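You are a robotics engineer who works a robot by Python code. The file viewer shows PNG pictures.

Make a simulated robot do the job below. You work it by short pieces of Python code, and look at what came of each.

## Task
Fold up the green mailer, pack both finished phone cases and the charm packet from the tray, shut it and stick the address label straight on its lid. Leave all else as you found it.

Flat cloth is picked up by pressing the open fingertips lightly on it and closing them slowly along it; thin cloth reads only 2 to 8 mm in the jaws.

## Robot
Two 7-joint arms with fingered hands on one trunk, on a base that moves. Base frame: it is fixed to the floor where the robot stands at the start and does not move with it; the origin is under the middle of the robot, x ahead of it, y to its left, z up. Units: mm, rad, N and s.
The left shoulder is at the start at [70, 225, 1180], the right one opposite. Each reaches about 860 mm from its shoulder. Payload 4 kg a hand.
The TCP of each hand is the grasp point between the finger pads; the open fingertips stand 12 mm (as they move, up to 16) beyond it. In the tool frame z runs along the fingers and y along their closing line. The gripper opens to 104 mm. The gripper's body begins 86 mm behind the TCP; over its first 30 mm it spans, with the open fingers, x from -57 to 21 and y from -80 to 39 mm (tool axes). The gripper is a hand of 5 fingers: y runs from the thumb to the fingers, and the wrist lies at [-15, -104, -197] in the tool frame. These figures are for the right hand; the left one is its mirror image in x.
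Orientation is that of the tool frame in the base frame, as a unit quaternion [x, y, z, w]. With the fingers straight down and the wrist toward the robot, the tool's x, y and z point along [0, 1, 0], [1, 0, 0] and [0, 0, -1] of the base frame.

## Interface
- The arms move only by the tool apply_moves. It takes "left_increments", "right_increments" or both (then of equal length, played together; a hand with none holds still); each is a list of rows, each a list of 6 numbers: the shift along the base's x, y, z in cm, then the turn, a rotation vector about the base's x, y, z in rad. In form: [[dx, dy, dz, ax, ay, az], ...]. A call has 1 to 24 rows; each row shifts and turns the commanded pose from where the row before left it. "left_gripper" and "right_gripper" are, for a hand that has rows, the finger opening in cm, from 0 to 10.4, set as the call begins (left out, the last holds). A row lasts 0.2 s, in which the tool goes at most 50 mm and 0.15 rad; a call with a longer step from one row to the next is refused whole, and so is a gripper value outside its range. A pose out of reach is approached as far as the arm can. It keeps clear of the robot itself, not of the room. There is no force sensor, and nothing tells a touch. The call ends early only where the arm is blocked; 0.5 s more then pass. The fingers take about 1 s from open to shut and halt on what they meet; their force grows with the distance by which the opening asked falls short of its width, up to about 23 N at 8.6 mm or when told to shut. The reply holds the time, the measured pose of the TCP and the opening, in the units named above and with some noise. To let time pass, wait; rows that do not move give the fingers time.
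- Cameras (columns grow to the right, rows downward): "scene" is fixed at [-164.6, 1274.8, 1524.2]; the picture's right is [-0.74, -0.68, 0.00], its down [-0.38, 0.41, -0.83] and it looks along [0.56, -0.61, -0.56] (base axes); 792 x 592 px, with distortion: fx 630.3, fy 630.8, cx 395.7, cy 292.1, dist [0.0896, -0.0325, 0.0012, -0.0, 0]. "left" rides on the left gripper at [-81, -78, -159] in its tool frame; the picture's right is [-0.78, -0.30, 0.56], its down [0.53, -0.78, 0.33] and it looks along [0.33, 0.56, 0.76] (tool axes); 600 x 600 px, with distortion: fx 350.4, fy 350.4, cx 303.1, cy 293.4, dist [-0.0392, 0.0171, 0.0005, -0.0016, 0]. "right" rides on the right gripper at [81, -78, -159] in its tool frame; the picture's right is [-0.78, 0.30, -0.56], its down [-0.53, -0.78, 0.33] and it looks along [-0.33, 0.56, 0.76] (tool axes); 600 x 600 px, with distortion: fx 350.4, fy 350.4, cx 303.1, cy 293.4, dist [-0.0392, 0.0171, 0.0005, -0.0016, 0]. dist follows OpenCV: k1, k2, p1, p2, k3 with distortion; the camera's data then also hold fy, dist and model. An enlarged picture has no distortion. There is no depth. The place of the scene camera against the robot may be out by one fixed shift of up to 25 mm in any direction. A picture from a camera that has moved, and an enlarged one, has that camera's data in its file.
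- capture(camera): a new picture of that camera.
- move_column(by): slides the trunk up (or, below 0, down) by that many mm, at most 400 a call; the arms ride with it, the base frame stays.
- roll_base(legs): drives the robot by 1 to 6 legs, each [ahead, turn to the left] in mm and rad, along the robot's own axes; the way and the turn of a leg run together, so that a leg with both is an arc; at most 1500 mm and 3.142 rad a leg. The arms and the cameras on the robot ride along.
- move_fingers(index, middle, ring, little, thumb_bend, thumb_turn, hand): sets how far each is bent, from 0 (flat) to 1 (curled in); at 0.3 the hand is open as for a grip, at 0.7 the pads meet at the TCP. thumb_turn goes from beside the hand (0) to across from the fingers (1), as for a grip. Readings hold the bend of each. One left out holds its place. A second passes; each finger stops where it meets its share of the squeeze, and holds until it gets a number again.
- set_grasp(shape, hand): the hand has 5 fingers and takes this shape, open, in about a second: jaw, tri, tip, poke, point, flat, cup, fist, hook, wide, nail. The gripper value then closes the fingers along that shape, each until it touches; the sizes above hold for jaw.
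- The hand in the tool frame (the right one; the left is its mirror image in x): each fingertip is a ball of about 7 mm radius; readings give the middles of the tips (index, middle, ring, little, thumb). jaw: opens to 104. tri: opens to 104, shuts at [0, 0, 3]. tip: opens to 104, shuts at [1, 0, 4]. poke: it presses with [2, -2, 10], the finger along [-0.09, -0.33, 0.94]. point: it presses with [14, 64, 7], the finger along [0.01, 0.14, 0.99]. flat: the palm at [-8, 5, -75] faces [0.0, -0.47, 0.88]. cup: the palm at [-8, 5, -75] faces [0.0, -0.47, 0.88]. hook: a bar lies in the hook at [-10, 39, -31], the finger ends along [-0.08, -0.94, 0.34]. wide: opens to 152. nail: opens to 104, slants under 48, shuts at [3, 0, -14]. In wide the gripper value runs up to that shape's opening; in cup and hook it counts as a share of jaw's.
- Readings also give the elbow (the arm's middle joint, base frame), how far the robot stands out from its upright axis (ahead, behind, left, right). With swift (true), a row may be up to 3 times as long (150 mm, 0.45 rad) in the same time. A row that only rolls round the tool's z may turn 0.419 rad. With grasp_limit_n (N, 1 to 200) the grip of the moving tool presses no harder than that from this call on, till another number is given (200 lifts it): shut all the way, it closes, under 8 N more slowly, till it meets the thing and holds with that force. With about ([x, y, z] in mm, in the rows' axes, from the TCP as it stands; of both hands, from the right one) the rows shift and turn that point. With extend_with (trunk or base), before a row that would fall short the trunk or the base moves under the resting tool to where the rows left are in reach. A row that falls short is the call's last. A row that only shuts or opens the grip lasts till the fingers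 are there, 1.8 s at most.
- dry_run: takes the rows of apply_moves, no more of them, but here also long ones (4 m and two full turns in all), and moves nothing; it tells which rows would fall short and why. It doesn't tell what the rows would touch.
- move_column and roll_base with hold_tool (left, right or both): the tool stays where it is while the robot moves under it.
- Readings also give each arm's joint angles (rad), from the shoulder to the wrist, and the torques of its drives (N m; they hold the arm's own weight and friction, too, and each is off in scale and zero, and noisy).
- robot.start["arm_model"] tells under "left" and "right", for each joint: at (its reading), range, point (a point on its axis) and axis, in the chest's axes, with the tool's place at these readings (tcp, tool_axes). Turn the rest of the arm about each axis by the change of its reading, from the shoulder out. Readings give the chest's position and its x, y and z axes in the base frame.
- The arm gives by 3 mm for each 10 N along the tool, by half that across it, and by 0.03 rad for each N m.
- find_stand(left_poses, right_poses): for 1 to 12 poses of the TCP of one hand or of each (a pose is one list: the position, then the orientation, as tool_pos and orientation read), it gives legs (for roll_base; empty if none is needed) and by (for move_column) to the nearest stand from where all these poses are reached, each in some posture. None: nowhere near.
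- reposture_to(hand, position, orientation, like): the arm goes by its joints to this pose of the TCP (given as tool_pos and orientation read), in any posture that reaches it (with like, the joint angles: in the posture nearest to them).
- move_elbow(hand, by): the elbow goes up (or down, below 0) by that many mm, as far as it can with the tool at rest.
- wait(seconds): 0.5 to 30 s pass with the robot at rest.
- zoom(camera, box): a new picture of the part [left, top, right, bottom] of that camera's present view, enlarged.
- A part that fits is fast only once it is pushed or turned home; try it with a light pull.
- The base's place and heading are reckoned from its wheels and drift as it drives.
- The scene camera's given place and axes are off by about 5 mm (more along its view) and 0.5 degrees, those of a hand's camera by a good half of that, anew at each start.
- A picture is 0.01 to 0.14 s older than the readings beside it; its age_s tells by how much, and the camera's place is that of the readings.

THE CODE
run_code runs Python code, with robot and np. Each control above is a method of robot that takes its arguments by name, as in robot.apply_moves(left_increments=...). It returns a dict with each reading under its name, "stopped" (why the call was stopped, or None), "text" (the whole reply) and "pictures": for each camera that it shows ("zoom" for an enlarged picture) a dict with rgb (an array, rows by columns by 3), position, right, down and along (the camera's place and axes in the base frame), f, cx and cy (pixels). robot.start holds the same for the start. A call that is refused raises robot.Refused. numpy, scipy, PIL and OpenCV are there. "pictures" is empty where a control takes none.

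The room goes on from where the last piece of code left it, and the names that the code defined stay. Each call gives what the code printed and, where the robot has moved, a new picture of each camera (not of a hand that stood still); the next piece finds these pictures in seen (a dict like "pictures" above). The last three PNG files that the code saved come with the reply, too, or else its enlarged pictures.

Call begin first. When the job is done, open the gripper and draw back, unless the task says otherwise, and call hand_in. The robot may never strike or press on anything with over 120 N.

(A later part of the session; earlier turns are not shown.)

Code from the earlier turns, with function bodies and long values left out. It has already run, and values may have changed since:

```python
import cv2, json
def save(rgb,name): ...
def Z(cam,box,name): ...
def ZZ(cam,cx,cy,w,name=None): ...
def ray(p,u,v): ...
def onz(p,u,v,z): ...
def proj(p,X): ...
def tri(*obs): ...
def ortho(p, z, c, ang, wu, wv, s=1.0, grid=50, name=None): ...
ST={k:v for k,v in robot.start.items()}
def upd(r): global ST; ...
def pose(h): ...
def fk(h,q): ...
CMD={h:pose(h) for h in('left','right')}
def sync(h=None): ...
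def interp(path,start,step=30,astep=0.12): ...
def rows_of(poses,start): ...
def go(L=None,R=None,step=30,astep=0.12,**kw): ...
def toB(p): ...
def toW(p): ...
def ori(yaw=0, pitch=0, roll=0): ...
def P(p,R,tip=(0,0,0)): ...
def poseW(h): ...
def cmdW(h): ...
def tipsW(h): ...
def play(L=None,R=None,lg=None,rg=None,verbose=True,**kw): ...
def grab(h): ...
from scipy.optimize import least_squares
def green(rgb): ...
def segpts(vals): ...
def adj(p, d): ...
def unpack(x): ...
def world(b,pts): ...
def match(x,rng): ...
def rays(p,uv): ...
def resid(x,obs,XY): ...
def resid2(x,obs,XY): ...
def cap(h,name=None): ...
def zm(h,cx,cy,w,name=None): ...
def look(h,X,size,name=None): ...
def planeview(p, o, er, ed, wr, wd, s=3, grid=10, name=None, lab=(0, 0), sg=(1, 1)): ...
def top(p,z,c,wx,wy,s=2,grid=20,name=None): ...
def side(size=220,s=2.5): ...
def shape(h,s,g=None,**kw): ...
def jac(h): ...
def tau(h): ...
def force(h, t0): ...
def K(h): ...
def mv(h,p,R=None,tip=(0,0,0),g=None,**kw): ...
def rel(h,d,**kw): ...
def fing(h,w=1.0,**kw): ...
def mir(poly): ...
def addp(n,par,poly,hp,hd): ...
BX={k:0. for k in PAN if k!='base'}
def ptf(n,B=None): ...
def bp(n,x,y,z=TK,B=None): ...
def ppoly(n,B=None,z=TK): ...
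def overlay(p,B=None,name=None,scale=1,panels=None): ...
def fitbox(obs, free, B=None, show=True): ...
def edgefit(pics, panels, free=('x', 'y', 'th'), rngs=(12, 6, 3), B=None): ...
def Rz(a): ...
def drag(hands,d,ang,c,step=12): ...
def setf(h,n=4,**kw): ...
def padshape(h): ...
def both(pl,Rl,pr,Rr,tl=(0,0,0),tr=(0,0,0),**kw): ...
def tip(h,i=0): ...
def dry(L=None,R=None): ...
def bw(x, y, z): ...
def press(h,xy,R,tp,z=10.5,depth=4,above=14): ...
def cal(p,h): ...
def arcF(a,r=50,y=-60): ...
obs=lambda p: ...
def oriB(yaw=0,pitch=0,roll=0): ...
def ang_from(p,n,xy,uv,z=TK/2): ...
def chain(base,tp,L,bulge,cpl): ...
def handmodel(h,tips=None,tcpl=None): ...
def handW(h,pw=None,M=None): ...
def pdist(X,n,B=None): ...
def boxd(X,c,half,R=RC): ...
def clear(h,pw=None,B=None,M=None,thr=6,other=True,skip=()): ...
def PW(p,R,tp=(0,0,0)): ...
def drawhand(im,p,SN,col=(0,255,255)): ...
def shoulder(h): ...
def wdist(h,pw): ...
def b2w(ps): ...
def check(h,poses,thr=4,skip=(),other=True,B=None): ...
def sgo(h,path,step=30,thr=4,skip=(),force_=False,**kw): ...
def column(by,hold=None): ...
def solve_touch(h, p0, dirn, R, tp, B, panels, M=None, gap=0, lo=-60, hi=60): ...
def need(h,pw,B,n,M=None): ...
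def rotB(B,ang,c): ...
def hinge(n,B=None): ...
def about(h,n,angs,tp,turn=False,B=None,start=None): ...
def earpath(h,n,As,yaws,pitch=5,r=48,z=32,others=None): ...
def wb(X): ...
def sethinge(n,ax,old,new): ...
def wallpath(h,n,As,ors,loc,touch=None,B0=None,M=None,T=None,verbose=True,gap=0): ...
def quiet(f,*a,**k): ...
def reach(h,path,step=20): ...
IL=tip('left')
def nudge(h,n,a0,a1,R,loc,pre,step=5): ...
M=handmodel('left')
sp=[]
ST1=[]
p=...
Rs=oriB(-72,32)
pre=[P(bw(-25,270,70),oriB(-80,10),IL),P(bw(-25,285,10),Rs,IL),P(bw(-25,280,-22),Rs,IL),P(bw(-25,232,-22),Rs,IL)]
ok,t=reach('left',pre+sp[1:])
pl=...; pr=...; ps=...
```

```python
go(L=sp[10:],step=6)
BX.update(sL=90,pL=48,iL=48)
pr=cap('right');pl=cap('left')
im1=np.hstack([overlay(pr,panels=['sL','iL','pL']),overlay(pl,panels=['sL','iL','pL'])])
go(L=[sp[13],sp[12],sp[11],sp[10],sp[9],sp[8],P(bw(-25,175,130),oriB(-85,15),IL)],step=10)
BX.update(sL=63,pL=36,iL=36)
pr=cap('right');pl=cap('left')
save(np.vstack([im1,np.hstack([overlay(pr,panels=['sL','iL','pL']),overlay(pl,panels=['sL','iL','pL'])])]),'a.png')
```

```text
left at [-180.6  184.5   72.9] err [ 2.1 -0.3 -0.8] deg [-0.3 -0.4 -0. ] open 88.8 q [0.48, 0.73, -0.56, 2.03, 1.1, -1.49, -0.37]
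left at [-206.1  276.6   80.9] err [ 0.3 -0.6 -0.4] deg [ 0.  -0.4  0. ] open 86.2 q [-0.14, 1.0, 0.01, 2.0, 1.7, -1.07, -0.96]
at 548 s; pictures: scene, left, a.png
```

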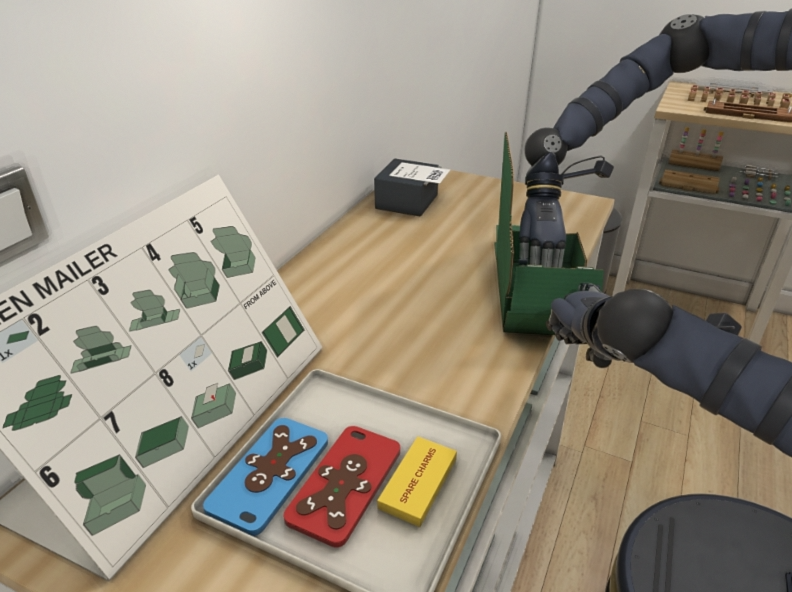

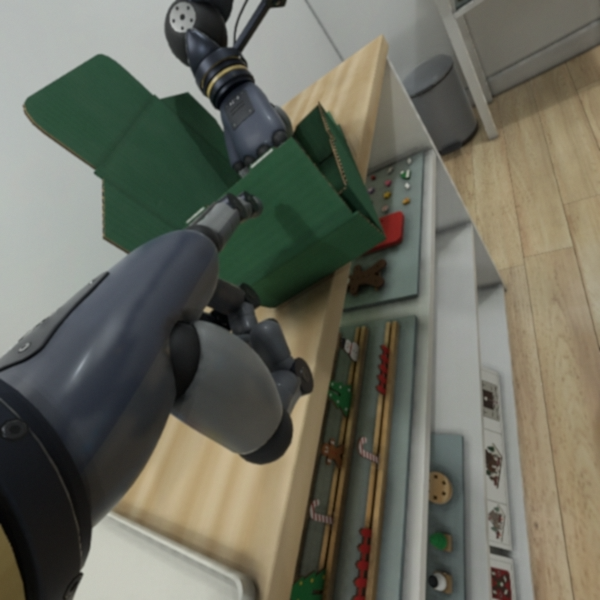

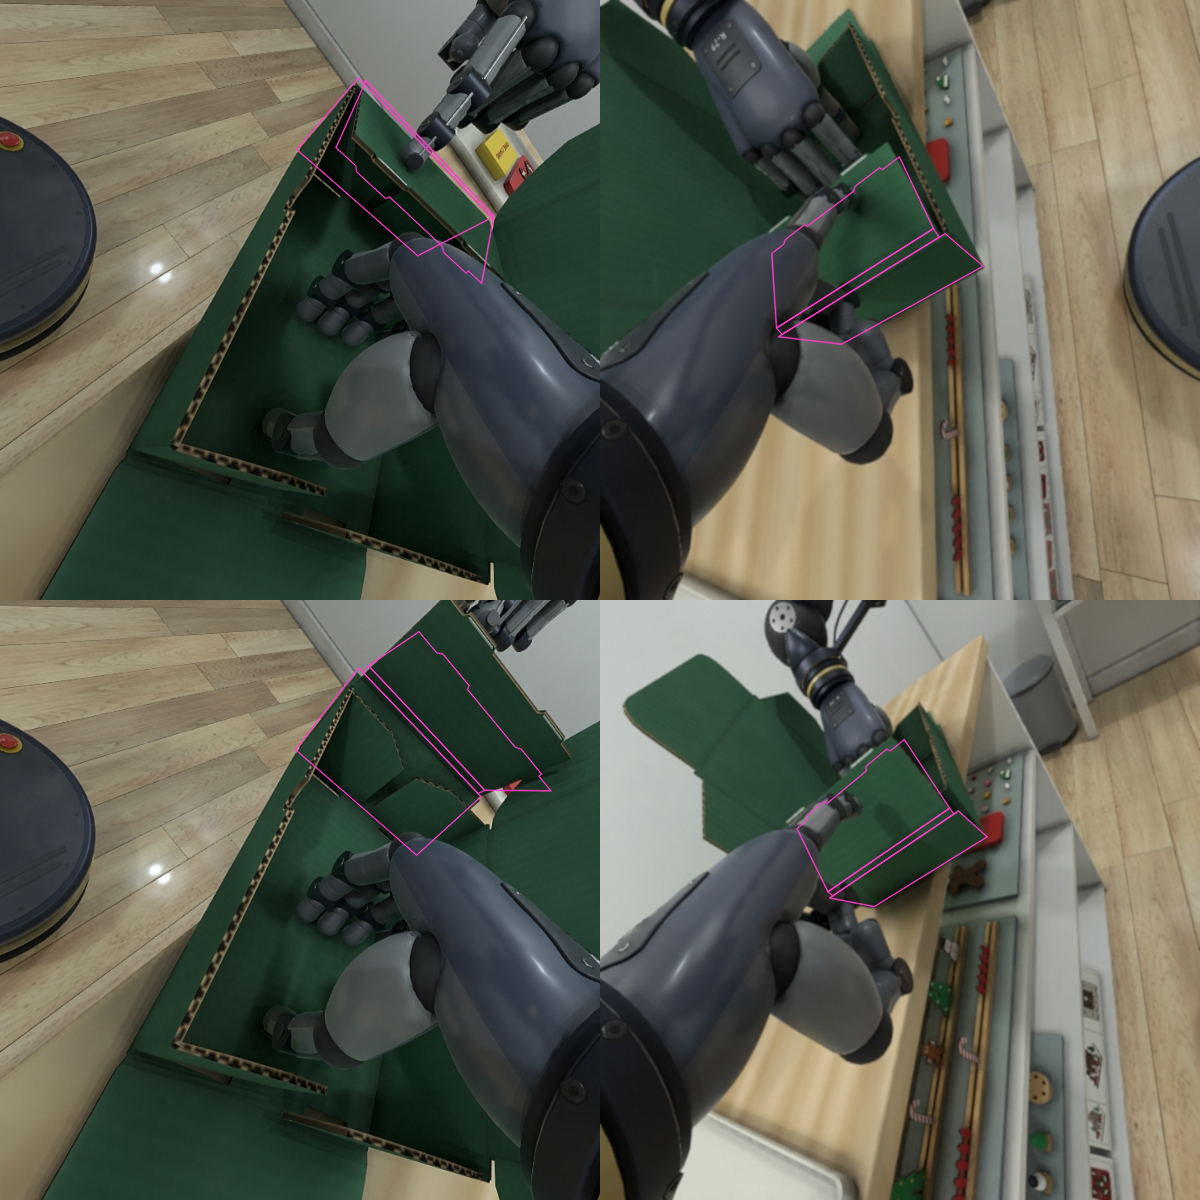

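```python
B=dict(BX);
def fit_side(S,obs,B):
    def res(v):
        b=dict(B);b['s'+S]=v[0];b['p'+S]=b['i'+S]=v[1]/2;o=[]
        for p,n,xy,uv in obs:
            X=bp(n,*xy,1.5,b);o.append((proj(p,X)[0]-uv)*((X-p['position'])@p['along'])/p['f'])
        return np.concatenate(o)
    s=least_squares(res,[B['s'+S],B['p'+S]*2]);B['s'+S]=s.x[0];B['p'+S]=B['i'+S]=s.x[1]/2;print(s.x,s.fun)
fit_side('L',[(pr,'iL',(63,253.3),(571,155)),(pl,'iL',(-63,253.3),(289,137)),(pl,'sL',(-70,182),(355,211))],BX)
sgo('left',P(bw(-22,215,135),oriB(-88,20),IL))
shape('left','jaw',104);print(ST['left_fingertips'])
def jawtip(g): return np.array([0,g/2+7,3.7])
def jawM(h,g):
    f=1-g/104;t=np.array([[6,59,3],[-11,59,4],[-28,60,0],[-43,57,-19],[0,-60,2.]])*(1-f)+np.array([[6,7,4],[-11,7,4],[-27,8,0],[-42,10,-12],[0,-8,3.]])*f
    if h=='left': t[:,0]*=-1
    return handmodel(h,t)
def rollpose(S,a,s,g,pt,r=44,x=-15,gap=0,verbose=True):
    h='left' if S=='L' else 'right';m=1 if S=='L' else -1
    B=dict(BX);B['s'+S]=a;B['p'+S]=B['i'+S]=s/2;R=oriB(-90*m,pt);T=jawtip(g)
    p=bp('i'+S,x,m*(188+r),-7.3-gap,B);pw=PW(p,R,T)
    if verbose: print(a,s,g,pt,'tip',wb(p),'thumb',wb(pw[0]+R.apply([0,-g/2-7.5,2.5])),round(wdist(h,pw)),clear(h,pw,B,jawM(h,g),thr=4))
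    return P(p,R,T)
a0,s0=BX['sL'],BX['pL']*2
r1=[rollpose('L',a0,s0,104,35,gap=15)]+[rollpose('L',a,s,104,pt) for a,s,pt in[(a0,s0,35),(75,s0+3,35),(88,s0+8,34),(90,66,32),(90,80,30),(90,92,27)]]
for g,s,pt in[(80,94,26),(62,96,25),(53,98,24),(48,112,15),(43,125,7),(37,138,0),(29,152,0),(20,165,0),(9,180,0)]: rollpose('L',90,s,g,pt)
```

```text
[63.5 46.7] [ 0.8 -0.5  2.7 -1.   2.  -0.8]
left at [-207.5  314.9   80.2] err [0.6 1.7 1.2] deg [-0.3 -0.4  0. ] open 86.3 q [-0.21, 0.98, 0.13, 1.87, 1.89, -1.17, -1.21]
[[-6.1, 57.8, 3.0], [11.0, 58.4, 4.0], [27.4, 59.0, -0.2], [42.8, 56.9, -18.4], [0.1, -60.1, 2.1]]
63.48954405339363 46.68996304409279 104 35 tip [-15.  150.9 119.9] thumb [-15.  248.7  52.9] 419 {}
63.48954405339363 46.68996304409279 104 35 tip [-15.  136.8 114.7] thumb [-15.  234.6  47.7] 420 {'iL': ('mid3', -0.2)}
75 49.68996304409279 104 35 tip [-15.  111.5 116.4] thumb [-15.  209.3  49.4] 416 {'iL': ('mid3', -0.3)}
88 54.68996304409279 104 34 tip [-15.   82.5 110.7] thumb [-15.  181.4  45.5] 416 {'iL': ('mid3', -0.3)}
90 66 104 32 tip [-15.   72.4 102.7] thumb [-15.  173.5  40.9] 416 {'iL': ('mid3', -0.3)}
90 80 104 30 tip [-15.   66.6  92.6] thumb [-15.  169.9  34.4] 417 {'iL': ('mid3', -0.3)}
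90 92 104 27 tip [-15.   63.7  83.1] thumb [-15.  169.8  30.4] 416 {'iL': ('mid3', -0.3)}
90 94 80 26 tip [-15.   63.4  81.5] thumb [-15.  148.9  41.2] 413 {'iL': ('mid3', -0.3)}
90 96 62 25 tip [-15.   63.2  79.9] thumb [-15.  133.   48.6] 411 {'iL': ('mid3', -0.3)}
90 98 53 24 tip [-15.   63.   78.2] thumb [-15.  125.1  51.9] 410 {'iL': ('mid3', -0.3)}
90 112 48 15 tip [-15.   63.2  66.7] thumb [-15.  123.9  51.7] 405 {'sL': ('th3', 3.1), 'iL': ('mid3', -0.2)}
90 125 43 7 tip [-15.   65.9  56.4] thumb [-15.  123.1  50.6] 405 {'sL': ('th3', 2.3), 'iL': ('mid3', -0.2)}
90 138 37 0 tip [-15.   70.7  47. ] thumb [-15.  122.2  48.2] 408 {'efL': ('th3', 3.2), 'sL': ('th3', 1.4), 'iL': ('mid3', -0.2)}
90 152 29 0 tip [-15.   78.1  38.4] thumb [-15.  121.6  39.6] 410 {'efL': ('th3', 2.6), 'sL': ('th3', 0.8), 'iL': ('mid3', -0.1)}
90 165 20 0 tip [-15.   86.5  32.3] thumb [-15.  121.   33.5] 412 {'efL': ('th3', 2.0), 'sL': ('th3', 0.2), 'iL': ('mid3', -0.1)}
90 180 9 0 tip [-15.   97.5  27.7] thumb [-15.  121.   28.9] 412 {'efL': ('th3', 2.0), 'sL': ('th3', 0.2), 'iL': ('mid3', -0.0)}
at 552 s; pictures: scene, left
```

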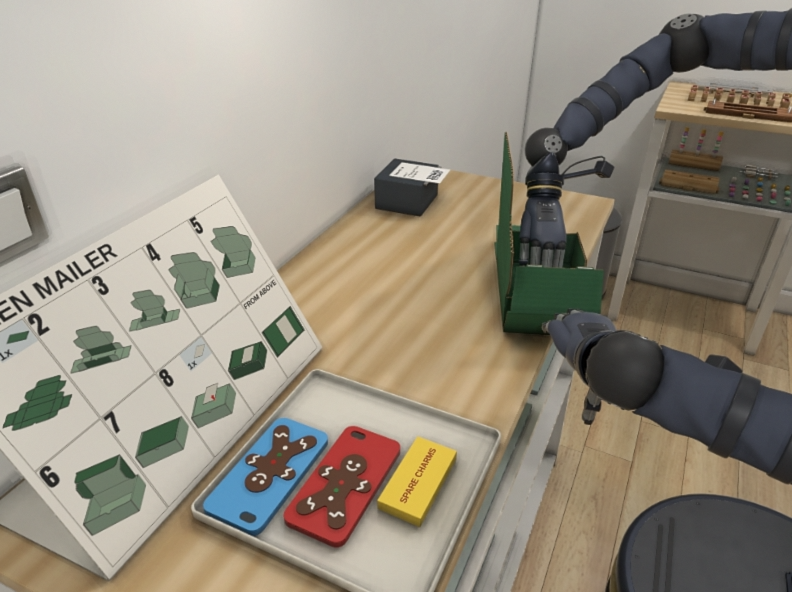

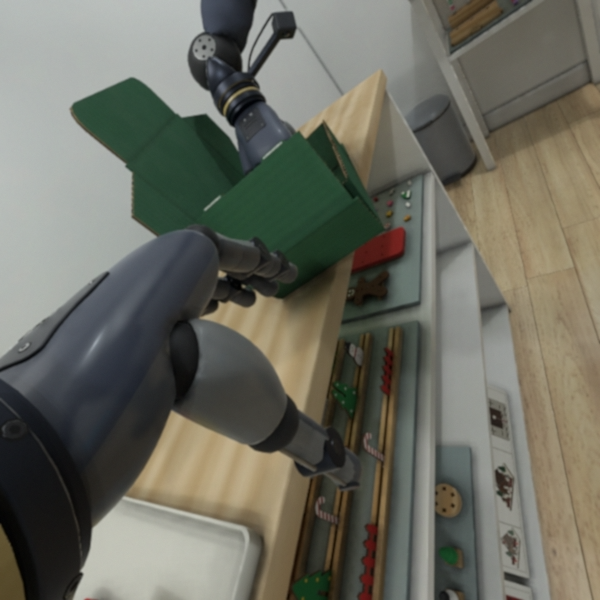

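```python
sgo('left',r1[0],step=20)
ok,t=reach('left',r1[1:]+[rollpose('L',90,s,g,pt,verbose=False) for g,s,pt in[(53,98,24),(37,138,0),(9,180,0)]]);print(ok,t)
if ok:
    go(L=r1[1:],step=8)
    for g,s,pt in[(88,93,26),(72,95,25),(60,97,24),(52,99,23),(48,112,15)]:
        ps_=interp([rollpose('L',90,s,g,pt,verbose=False)],CMD['left'],4)
        play(L=ps_+[ps_[-1]],lg=g,grasp_limit_n=10,verbose=False)
    print([wb(t) for t in tipsW('left')],ST['left_opening'])
    BX.update(sL=90,pL=56,iL=56)
    pr=cap('right');pl=cap('left')
    save(np.hstack([overlay(pr,panels=['sL','iL','pL']),overlay(pl,panels=['sL','iL','pL'])]),'a.png')
```

```text
left at [-184.4  219.4   89.8] err [ 1.  -0.5  0.7] deg [ 0.2 -0.3  0.1] open 99.8 q [-0.05, 0.77, -0.02, 1.85, 1.92, -1.12, -1.25]
True every row is in reach
left at [-162.6  139.2   60.7] err [ 1.1 -0.1  1.1] deg [-0.2 -0.2  0. ] open 99.8 q [0.16, 0.68, -0.32, 1.86, 1.59, -1.01, -1.0]
[array([-21.1,  63.4,  67.5]), array([-3.7, 63.3, 67.5]), array([12. , 61.9, 72.1]), array([27.8, 63.7, 85.4]), array([-14.2, 124.6,  52. ])] 49.2
at 563 s; pictures: scene, left, a.png
```

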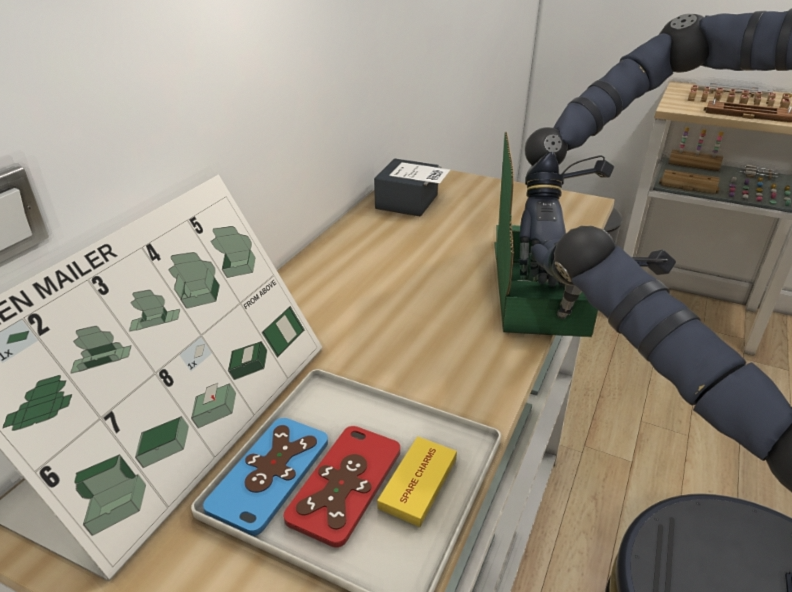

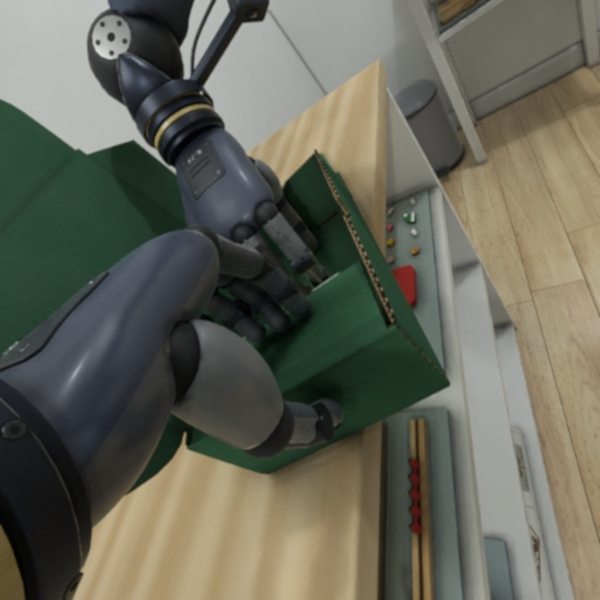

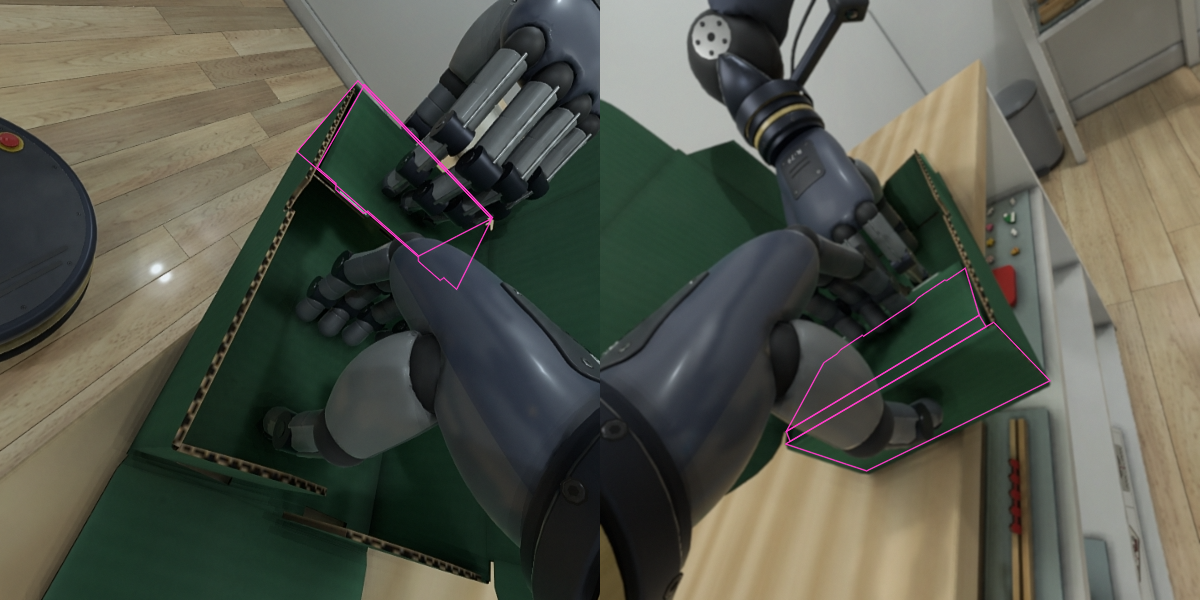

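```python
def rollsteps(S,steps,lim=10):
    h='left' if S=='L' else 'right'
    for g,s,pt in steps:
        ps_=interp([rollpose(S,90,s,g,pt,verbose=False)],CMD[h],4)
        play(**{K(h):ps_+[ps_[-1]],('lg' if S=='L' else 'rg'):g},grasp_limit_n=lim,verbose=False)
        print(g,s,ST[h+'_opening'],wb(tipsW(h)[1]),wb(tipsW(h)[4]))
rollsteps('L',[(43,125,7),(37,138,0),(29,152,0),(21,164,0)])
BX.update(pL=82,iL=82)
zr=look('right',bw(-30,95,20),130);zl=look('left',bw(-35,105,50),150)
save(np.hstack([zr['rgb'],zl['rgb']]),'a.png')
```

```text
43 125 40.7 [-5.5 65.5 57.9] [-16.5 120.2  50.6]
37 138 36.2 [-5.  70.6 47.6] [-15.3 120.2  49.5]
29 152 29.7 [-4.5 81.1 41.2] [-15.6 119.9  41.5]
21 164 24.3 [-4.2 88.2 35.9] [-15.9 121.4  36.9]
at 568 s; pictures: scene, left, a.png
```

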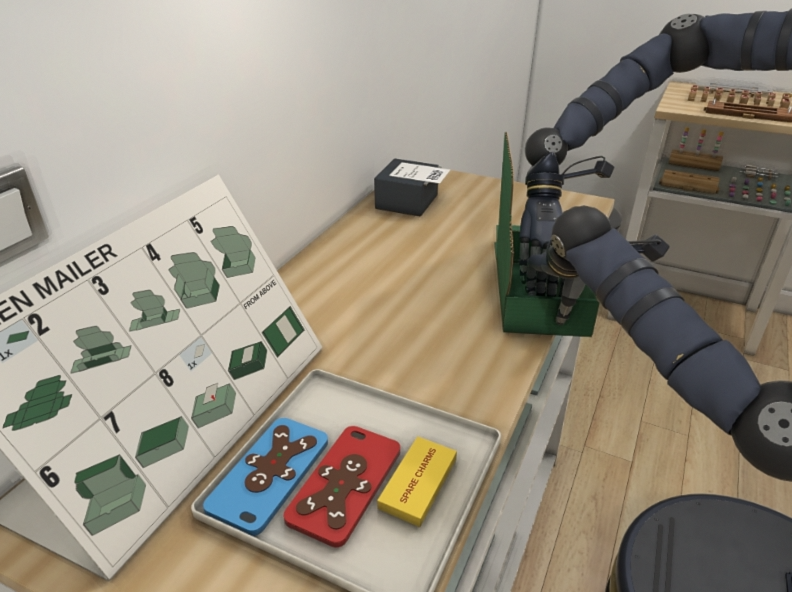

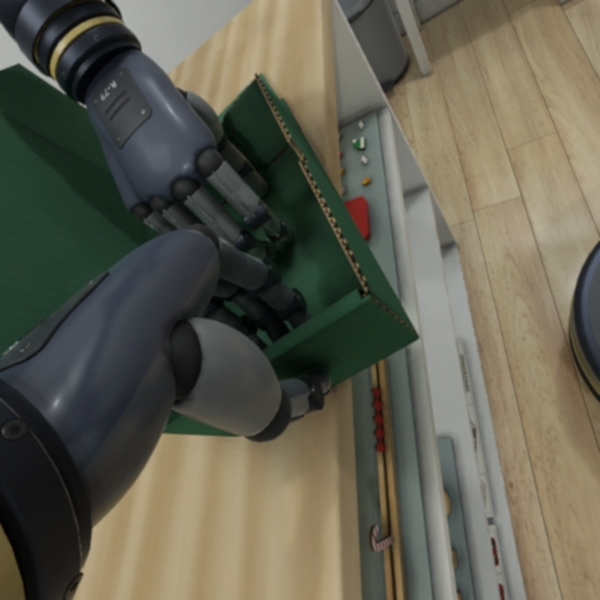

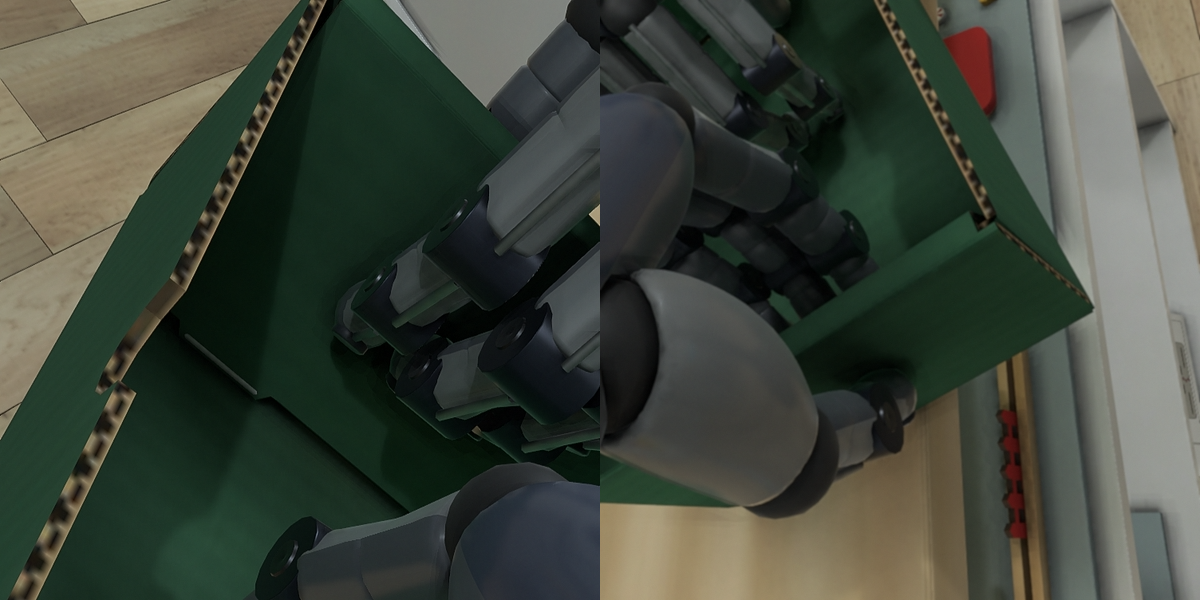

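```python
ims=[]
for g,s in[(15,172),(9,180),(3,180)]:
    ps_=interp([rollpose('L',90,s,max(g,9),0,verbose=False)],CMD['left'],4)
    play(L=ps_+[ps_[-1]]*3,lg=g,grasp_limit_n=12,verbose=False)
    print(g,s,ST['left_opening'],wb(tipsW('left')[1]),wb(tipsW('left')[4]))
    ims.append((255*(look('right',bw(-30,102,10),70)['rgb']/255.)**0.6).astype(np.uint8))
save(np.hstack(ims),'a.png')
```

```text
15 172 20.9 [-4.3 88.9 35.1] [-15.  121.   36.4]
9 180 20.7 [-4.2 87.6 33.1] [-14.  120.4  34.8]
3 180 23.4 [-3.4 87.1 34.2] [-13.6 120.5  35.2]
at 571 s; pictures: scene, a.png
```

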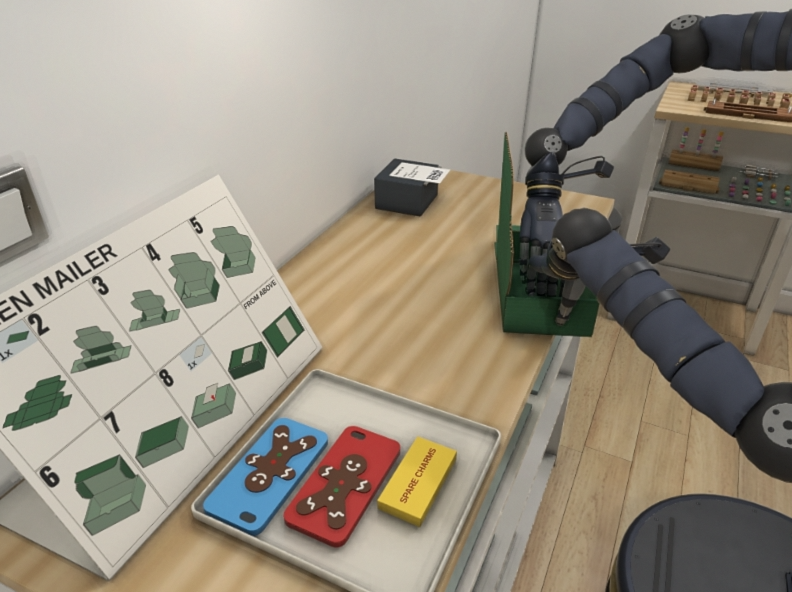

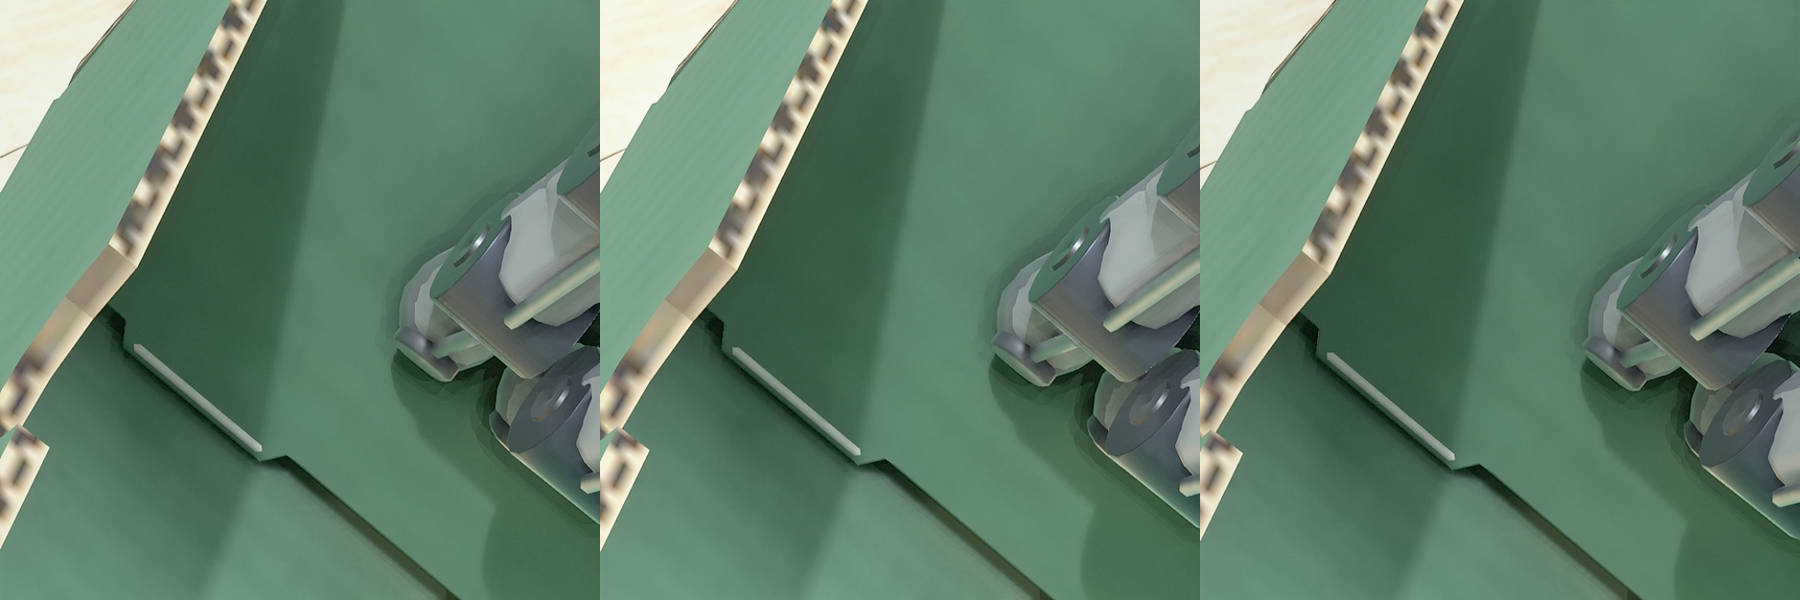

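```python
zr=look('right',bw(-30,102,10),70)
for uv in[(255,468),(118,355)]: print(wb(onz(zr,*uv,3.7)))
def bright(p,g=0.6): return (255*(p['rgb']/255.)**g).astype(np.uint8)
ims=[]
play(L=[CMD['left']]*5,lg=0,grasp_limit_n=20,verbose=False)
print(ST['left_opening'],ST['left_fingertips'],wb(tipsW('left')[1]),wb(tipsW('left')[4]))
ims.append(bright(look('right',bw(-30,102,10),70)))
ims.append(bright(look('left',bw(-66,108,68),45)))
ims.append(bright(look('scene',bw(-40,108,50),120))[:, 96:696][:588] if False else cv2.resize(bright(look('scene',bw(-20,108,40),120)),(800,600)))
save(np.hstack(ims),'a.png')
```

```text
[-24.9  79.2   3.7]
[-47.5  78.9   3.7]
21.5 [[-6.0, 15.9, 3.6], [10.2, 17.1, 2.8], [27.3, 15.6, -0.7], [42.5, 15.4, -13.5], [0.2, -14.0, 2.4]] [-4.6 87.4 35.4] [-14.6 118.6  35.5]
at 572 s; pictures: scene, a.png
```

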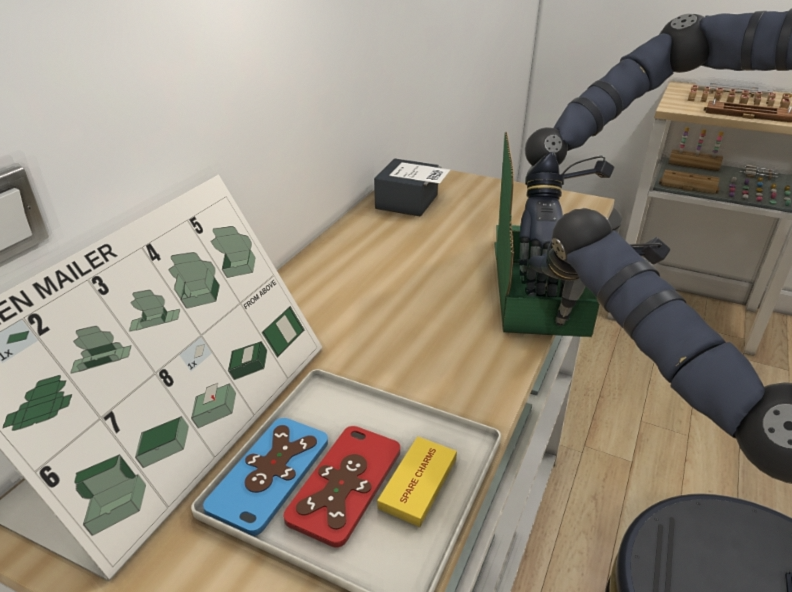

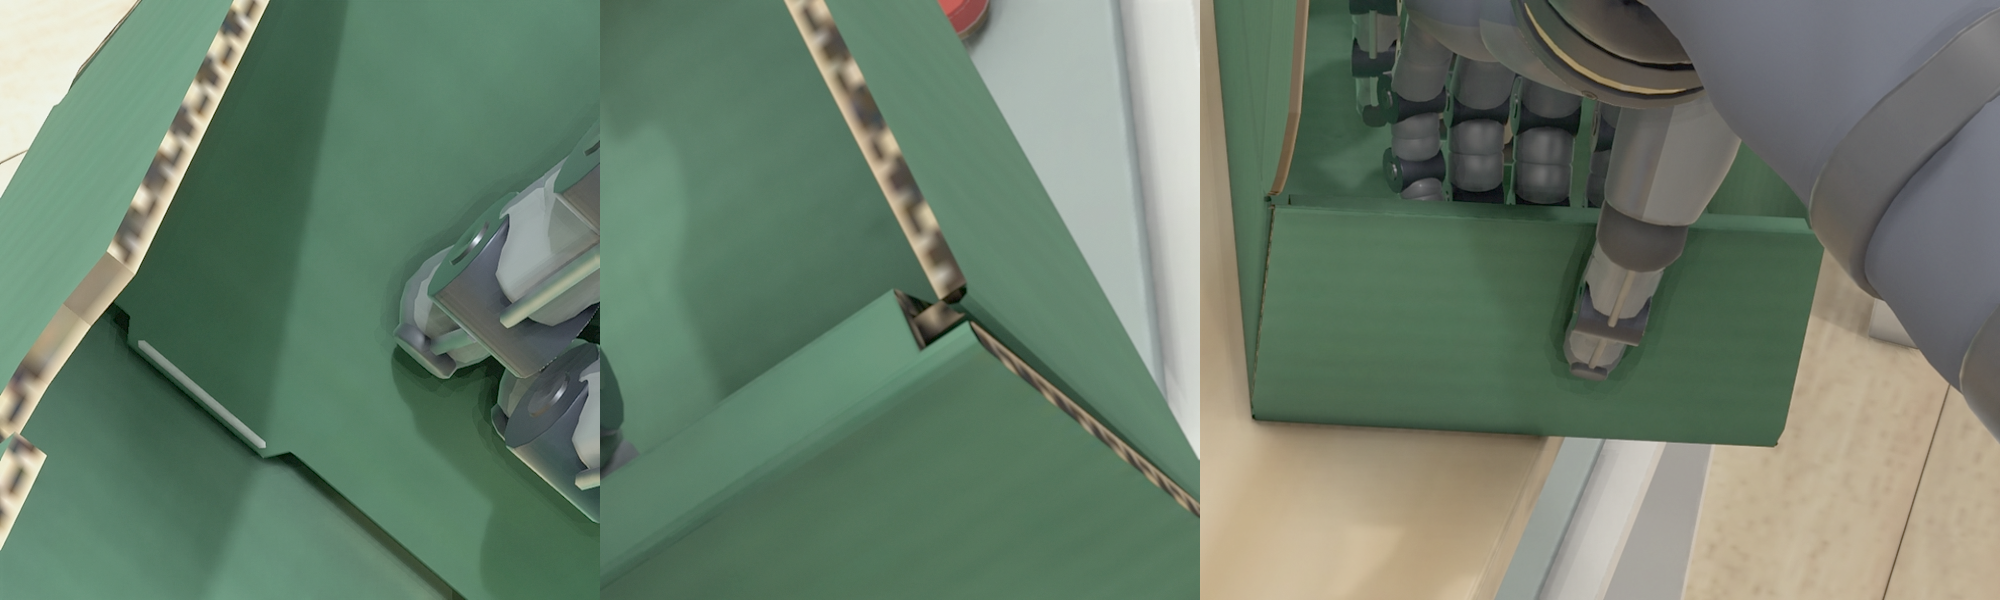

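```python
p0,R0=cmdW('left');print(wb(p0),wb(poseW('left')[0]))
ims=[]
for dz in(4,8,11):
    mv('left',p0+[0,0,dz],step=2,verbose=False);play(L=[CMD['left']]*3,verbose=False)
    print(dz,wb(poseW('left')[0]),ST['left_opening'],wb(tipsW('left')[1]),wb(tipsW('left')[4]))
    ims.append(bright(look('right',bw(-30,102,10),70)))
save(np.hstack(ims),'a.png')
```

```text
[-15.  109.   31.4] [-14.8 104.6  38. ]
4 [-15.1 104.9  38.5] 21.2 [-4.9 87.8 35.9] [-14.8 118.9  36. ]
8 [-14.2 105.8  38.7] 20.7 [-4.1 88.6 35.9] [-14.  119.8  36.3]
11 [-14.1 106.7  40.2] 19.8 [-3.6 89.2 37.9] [-14.3 119.5  38.1]
at 578 s; pictures: scene, a.png
```

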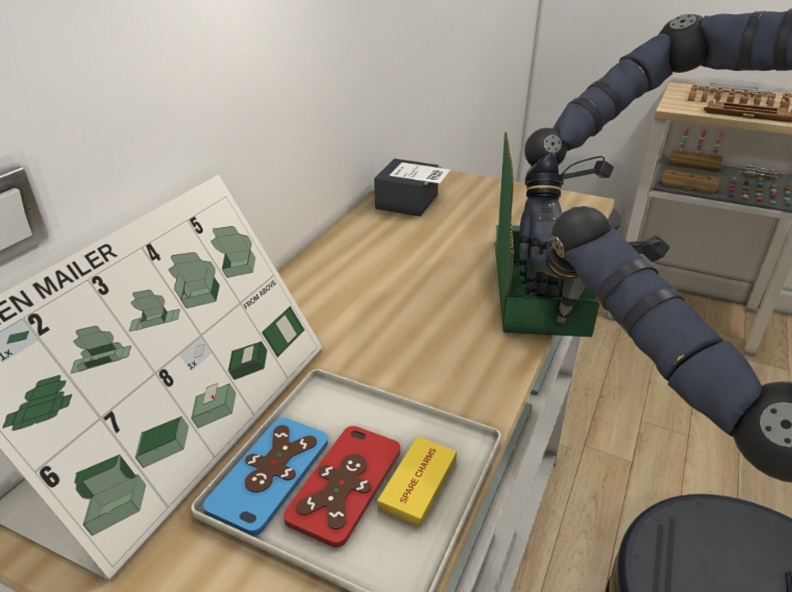

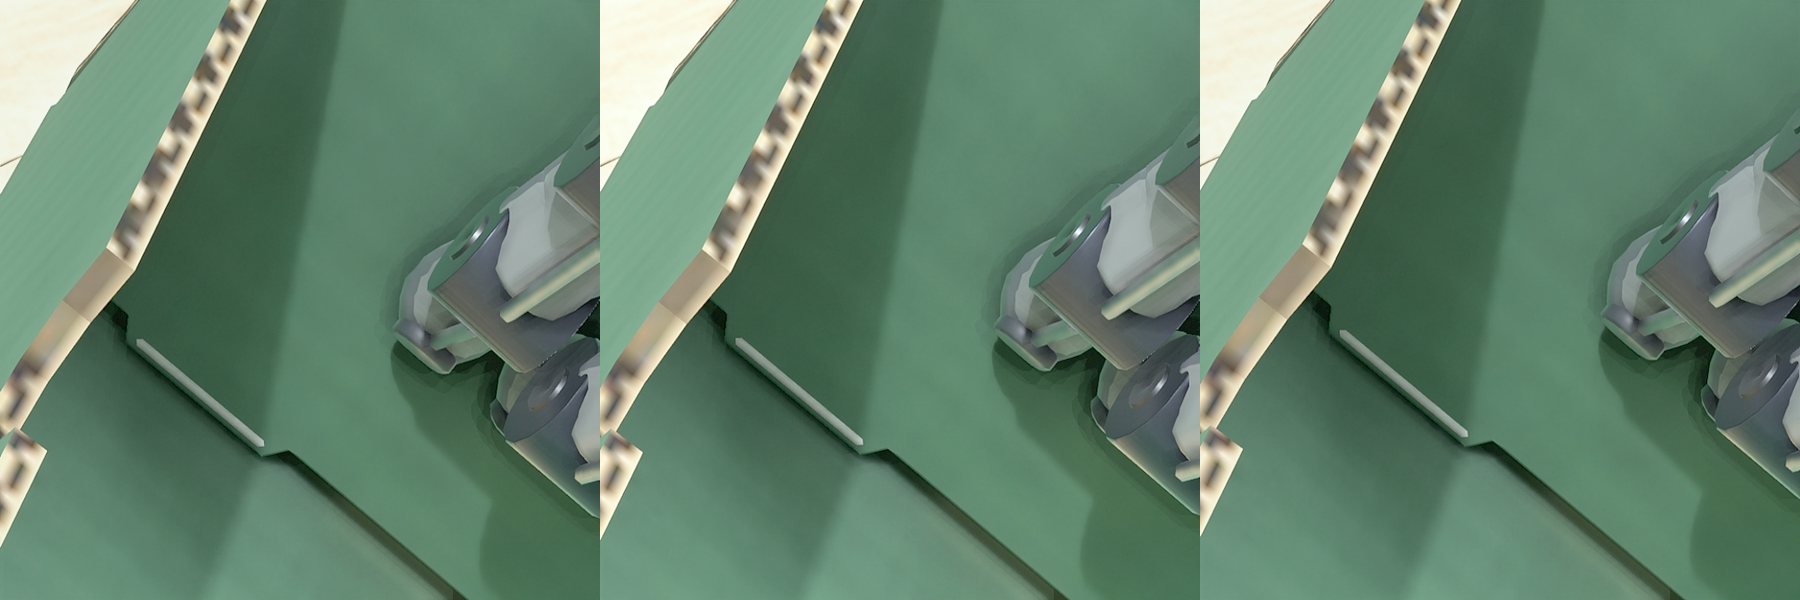

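```python
th=tipsW('left')[4];TT=tip('left',4);ims=[]
for pt in(7,14,20):
    mv('left',th+Rz(BX['th']).apply([0,1,0]),oriB(-90,pt),TT,step=2,astep=0.04,verbose=False);play(L=[CMD['left']]*3,verbose=False)
    print(pt,wb(poseW('left')[0])-wb(cmdW('left')[0]),ST['left_opening'],wb(tipsW('left')[1]),wb(tipsW('left')[4]))
    ims.append(bright(look('right',bw(-30,102,10),70)))
save(np.hstack(ims),'a.png')
```

```text
7 [-0.2 -0.4 -1.9] 14.7 [-3.9 93.1 38.5] [-14.4 121.   36.4]
14 [0.2 0.7 0.4] 11.8 [-3.  96.1 44. ] [-14.4 121.   38. ]
20 [0.7 0.8 0.1] 11.1 [-2.  97.2 45.6] [-14.  121.   37.8]
at 585 s; pictures: scene, left, a.png
```

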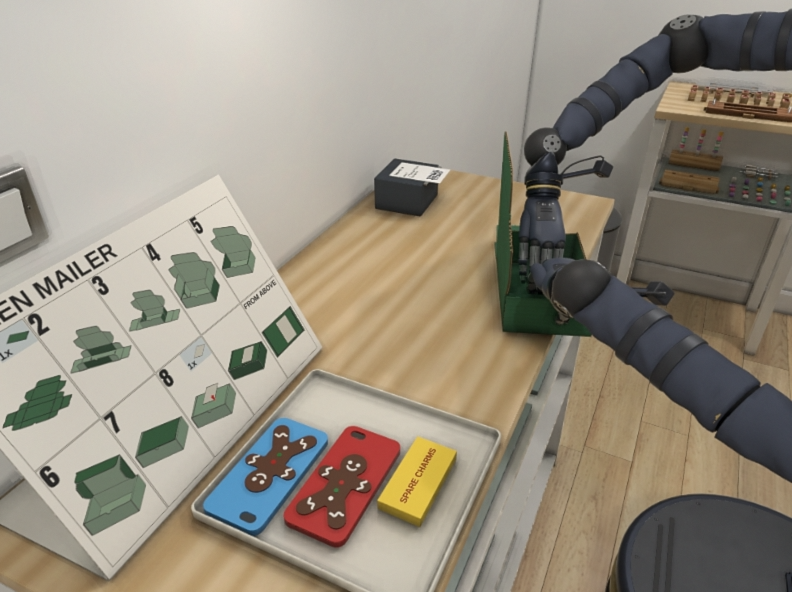

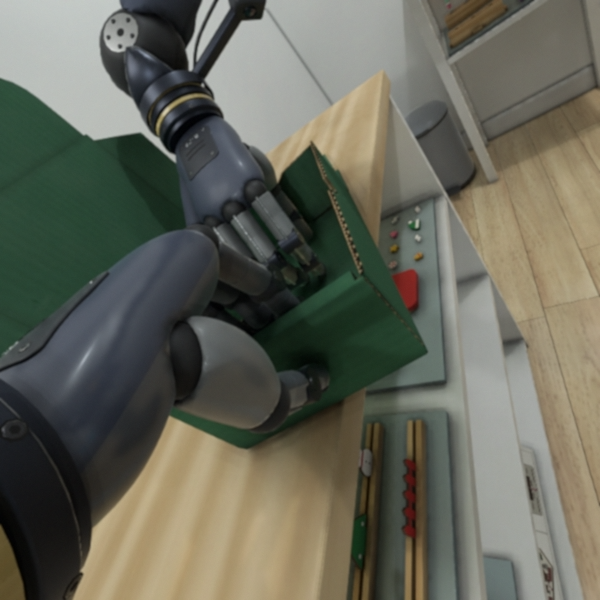

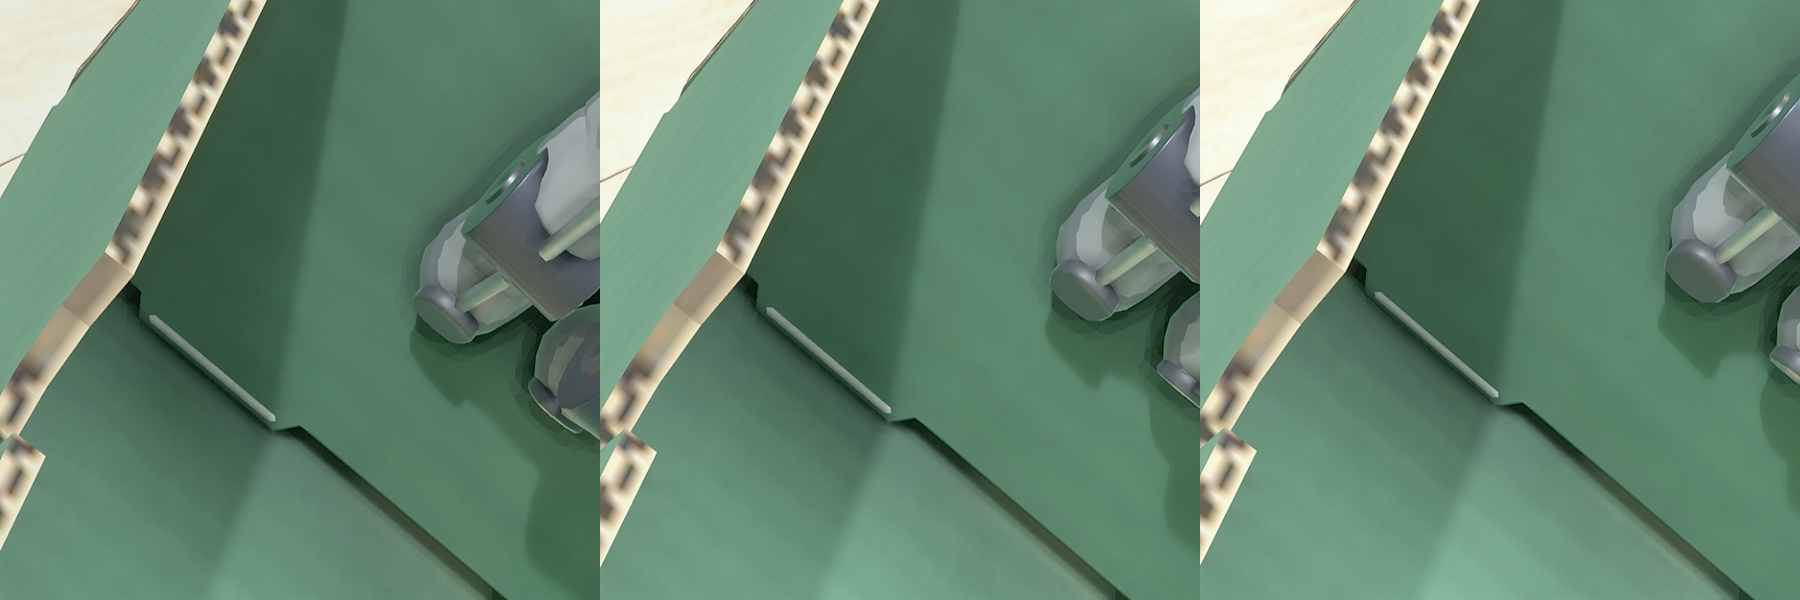

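```python
def slotview(h,S,xc=-30,size=70,g=0.6):
    m=1 if S=='L' else -1
    z=look(h,bw(xc,102*m,10),size);im=bright(z,g).copy()
    for sx in(1,-1):
        q=proj(z,[bp('base',sx*x,m*y,3.) for x,y in[(22,104),(51,104),(51,108.3),(22,108.3)]])
        cv2.polylines(im,[np.round(q).astype(np.int32)],True,(255,60,200),1,cv2.LINE_AA)
    return z,im
z,im=slotview('right','L')
print(wb(onz(z,297,407,3.7)))
save(np.hstack([im,bright(look('left',bw(-66,108,68),45))]),'a.png');print(ST['left_fingertips'])
```

```text
[-22.9  93.9   3.7]
[[-6.7, 11.8, 3.4], [11.4, 12.3, 3.3], [27.8, 14.3, -0.9], [44.0, 12.9, -11.8], [-0.7, -12.7, 2.7]]
at 585 s; pictures: a.png
```

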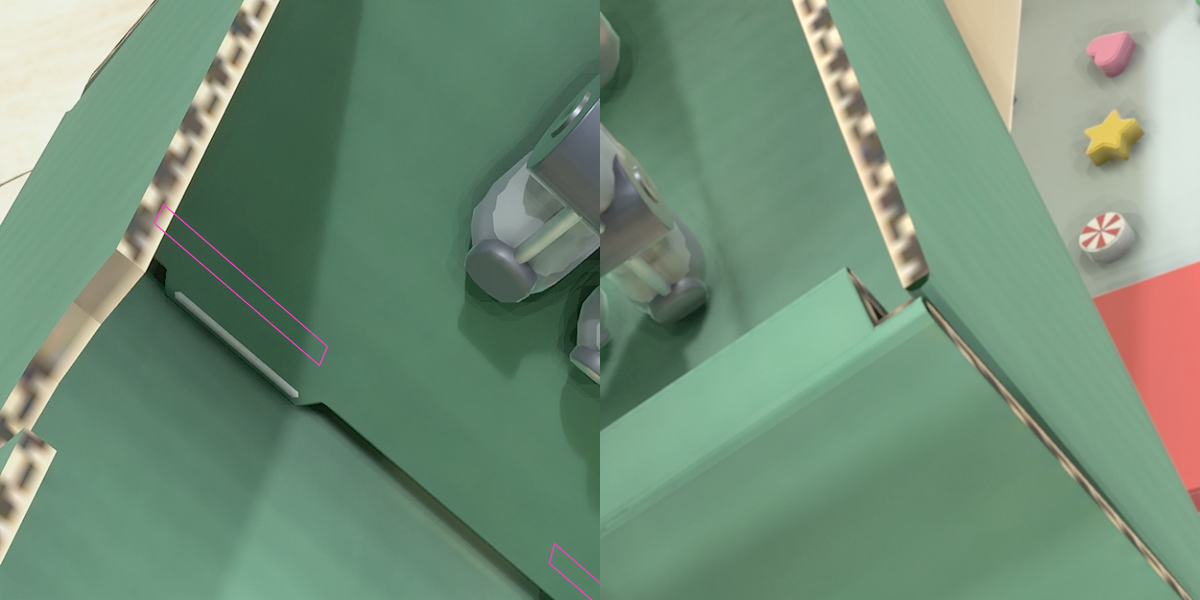

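```python
play(L=[CMD['left']]*4,lg=20,grasp_limit_n=20,verbose=False);print(ST['left_opening'])
ims=[slotview('right','L')[1]]
pw=PW(bw(-15,122.5,19),oriB(-90,6),[0,-17.5,2.5]);print(clear('left',pw,dict(BX,pL=85,iL=85),jawM('left',20),thr=5))
mv('left',bw(-15,122.5,19),oriB(-90,6),[0,-17.5,2.5],step=4,astep=0.05)
print(ST['left_opening'],wb(tipsW('left')[1]),wb(tipsW('left')[4]));ims.append(slotview('right','L')[1])
ps_=interp([P(bw(-15,121.3,19.5),oriB(-90,6),[0,-12,2.5])],CMD['left'],2)
play(L=ps_+[ps_[-1]]*4,lg=0,grasp_limit_n=20)
print(ST['left_opening'],wb(tipsW('left')[1]),wb(tipsW('left')[4]));ims.append(slotview('right','L')[1])
save(np.hstack(ims),'a.png')
```

```text
19.2
{'efL': ('th3', 3.5), 'sL': ('th3', 1.7), 'iL': ('mid3', 0.3)}
left at [-161.   128.4   23.4] err [-0.5  1.2  0.1] deg [ 0.  -0.2  0. ] open 19.2 q [0.38, 0.66, -0.59, 1.86, 1.2, -1.16, -0.64]
19.2 [-4.2 89.9 21.3] [-15.7 124.6  17.9]
left at [-163.3  131.3   23.1] err [-1.7  0.1 -0.1] deg [ 0.1  0.  -0.1] open 8.6 q [0.38, 0.67, -0.58, 1.86, 1.21, -1.16, -0.65]
8.6 [ -5.7 100.1  21.8] [-16.7 118.2  19.7]
at 591 s; pictures: scene, left, a.png
```

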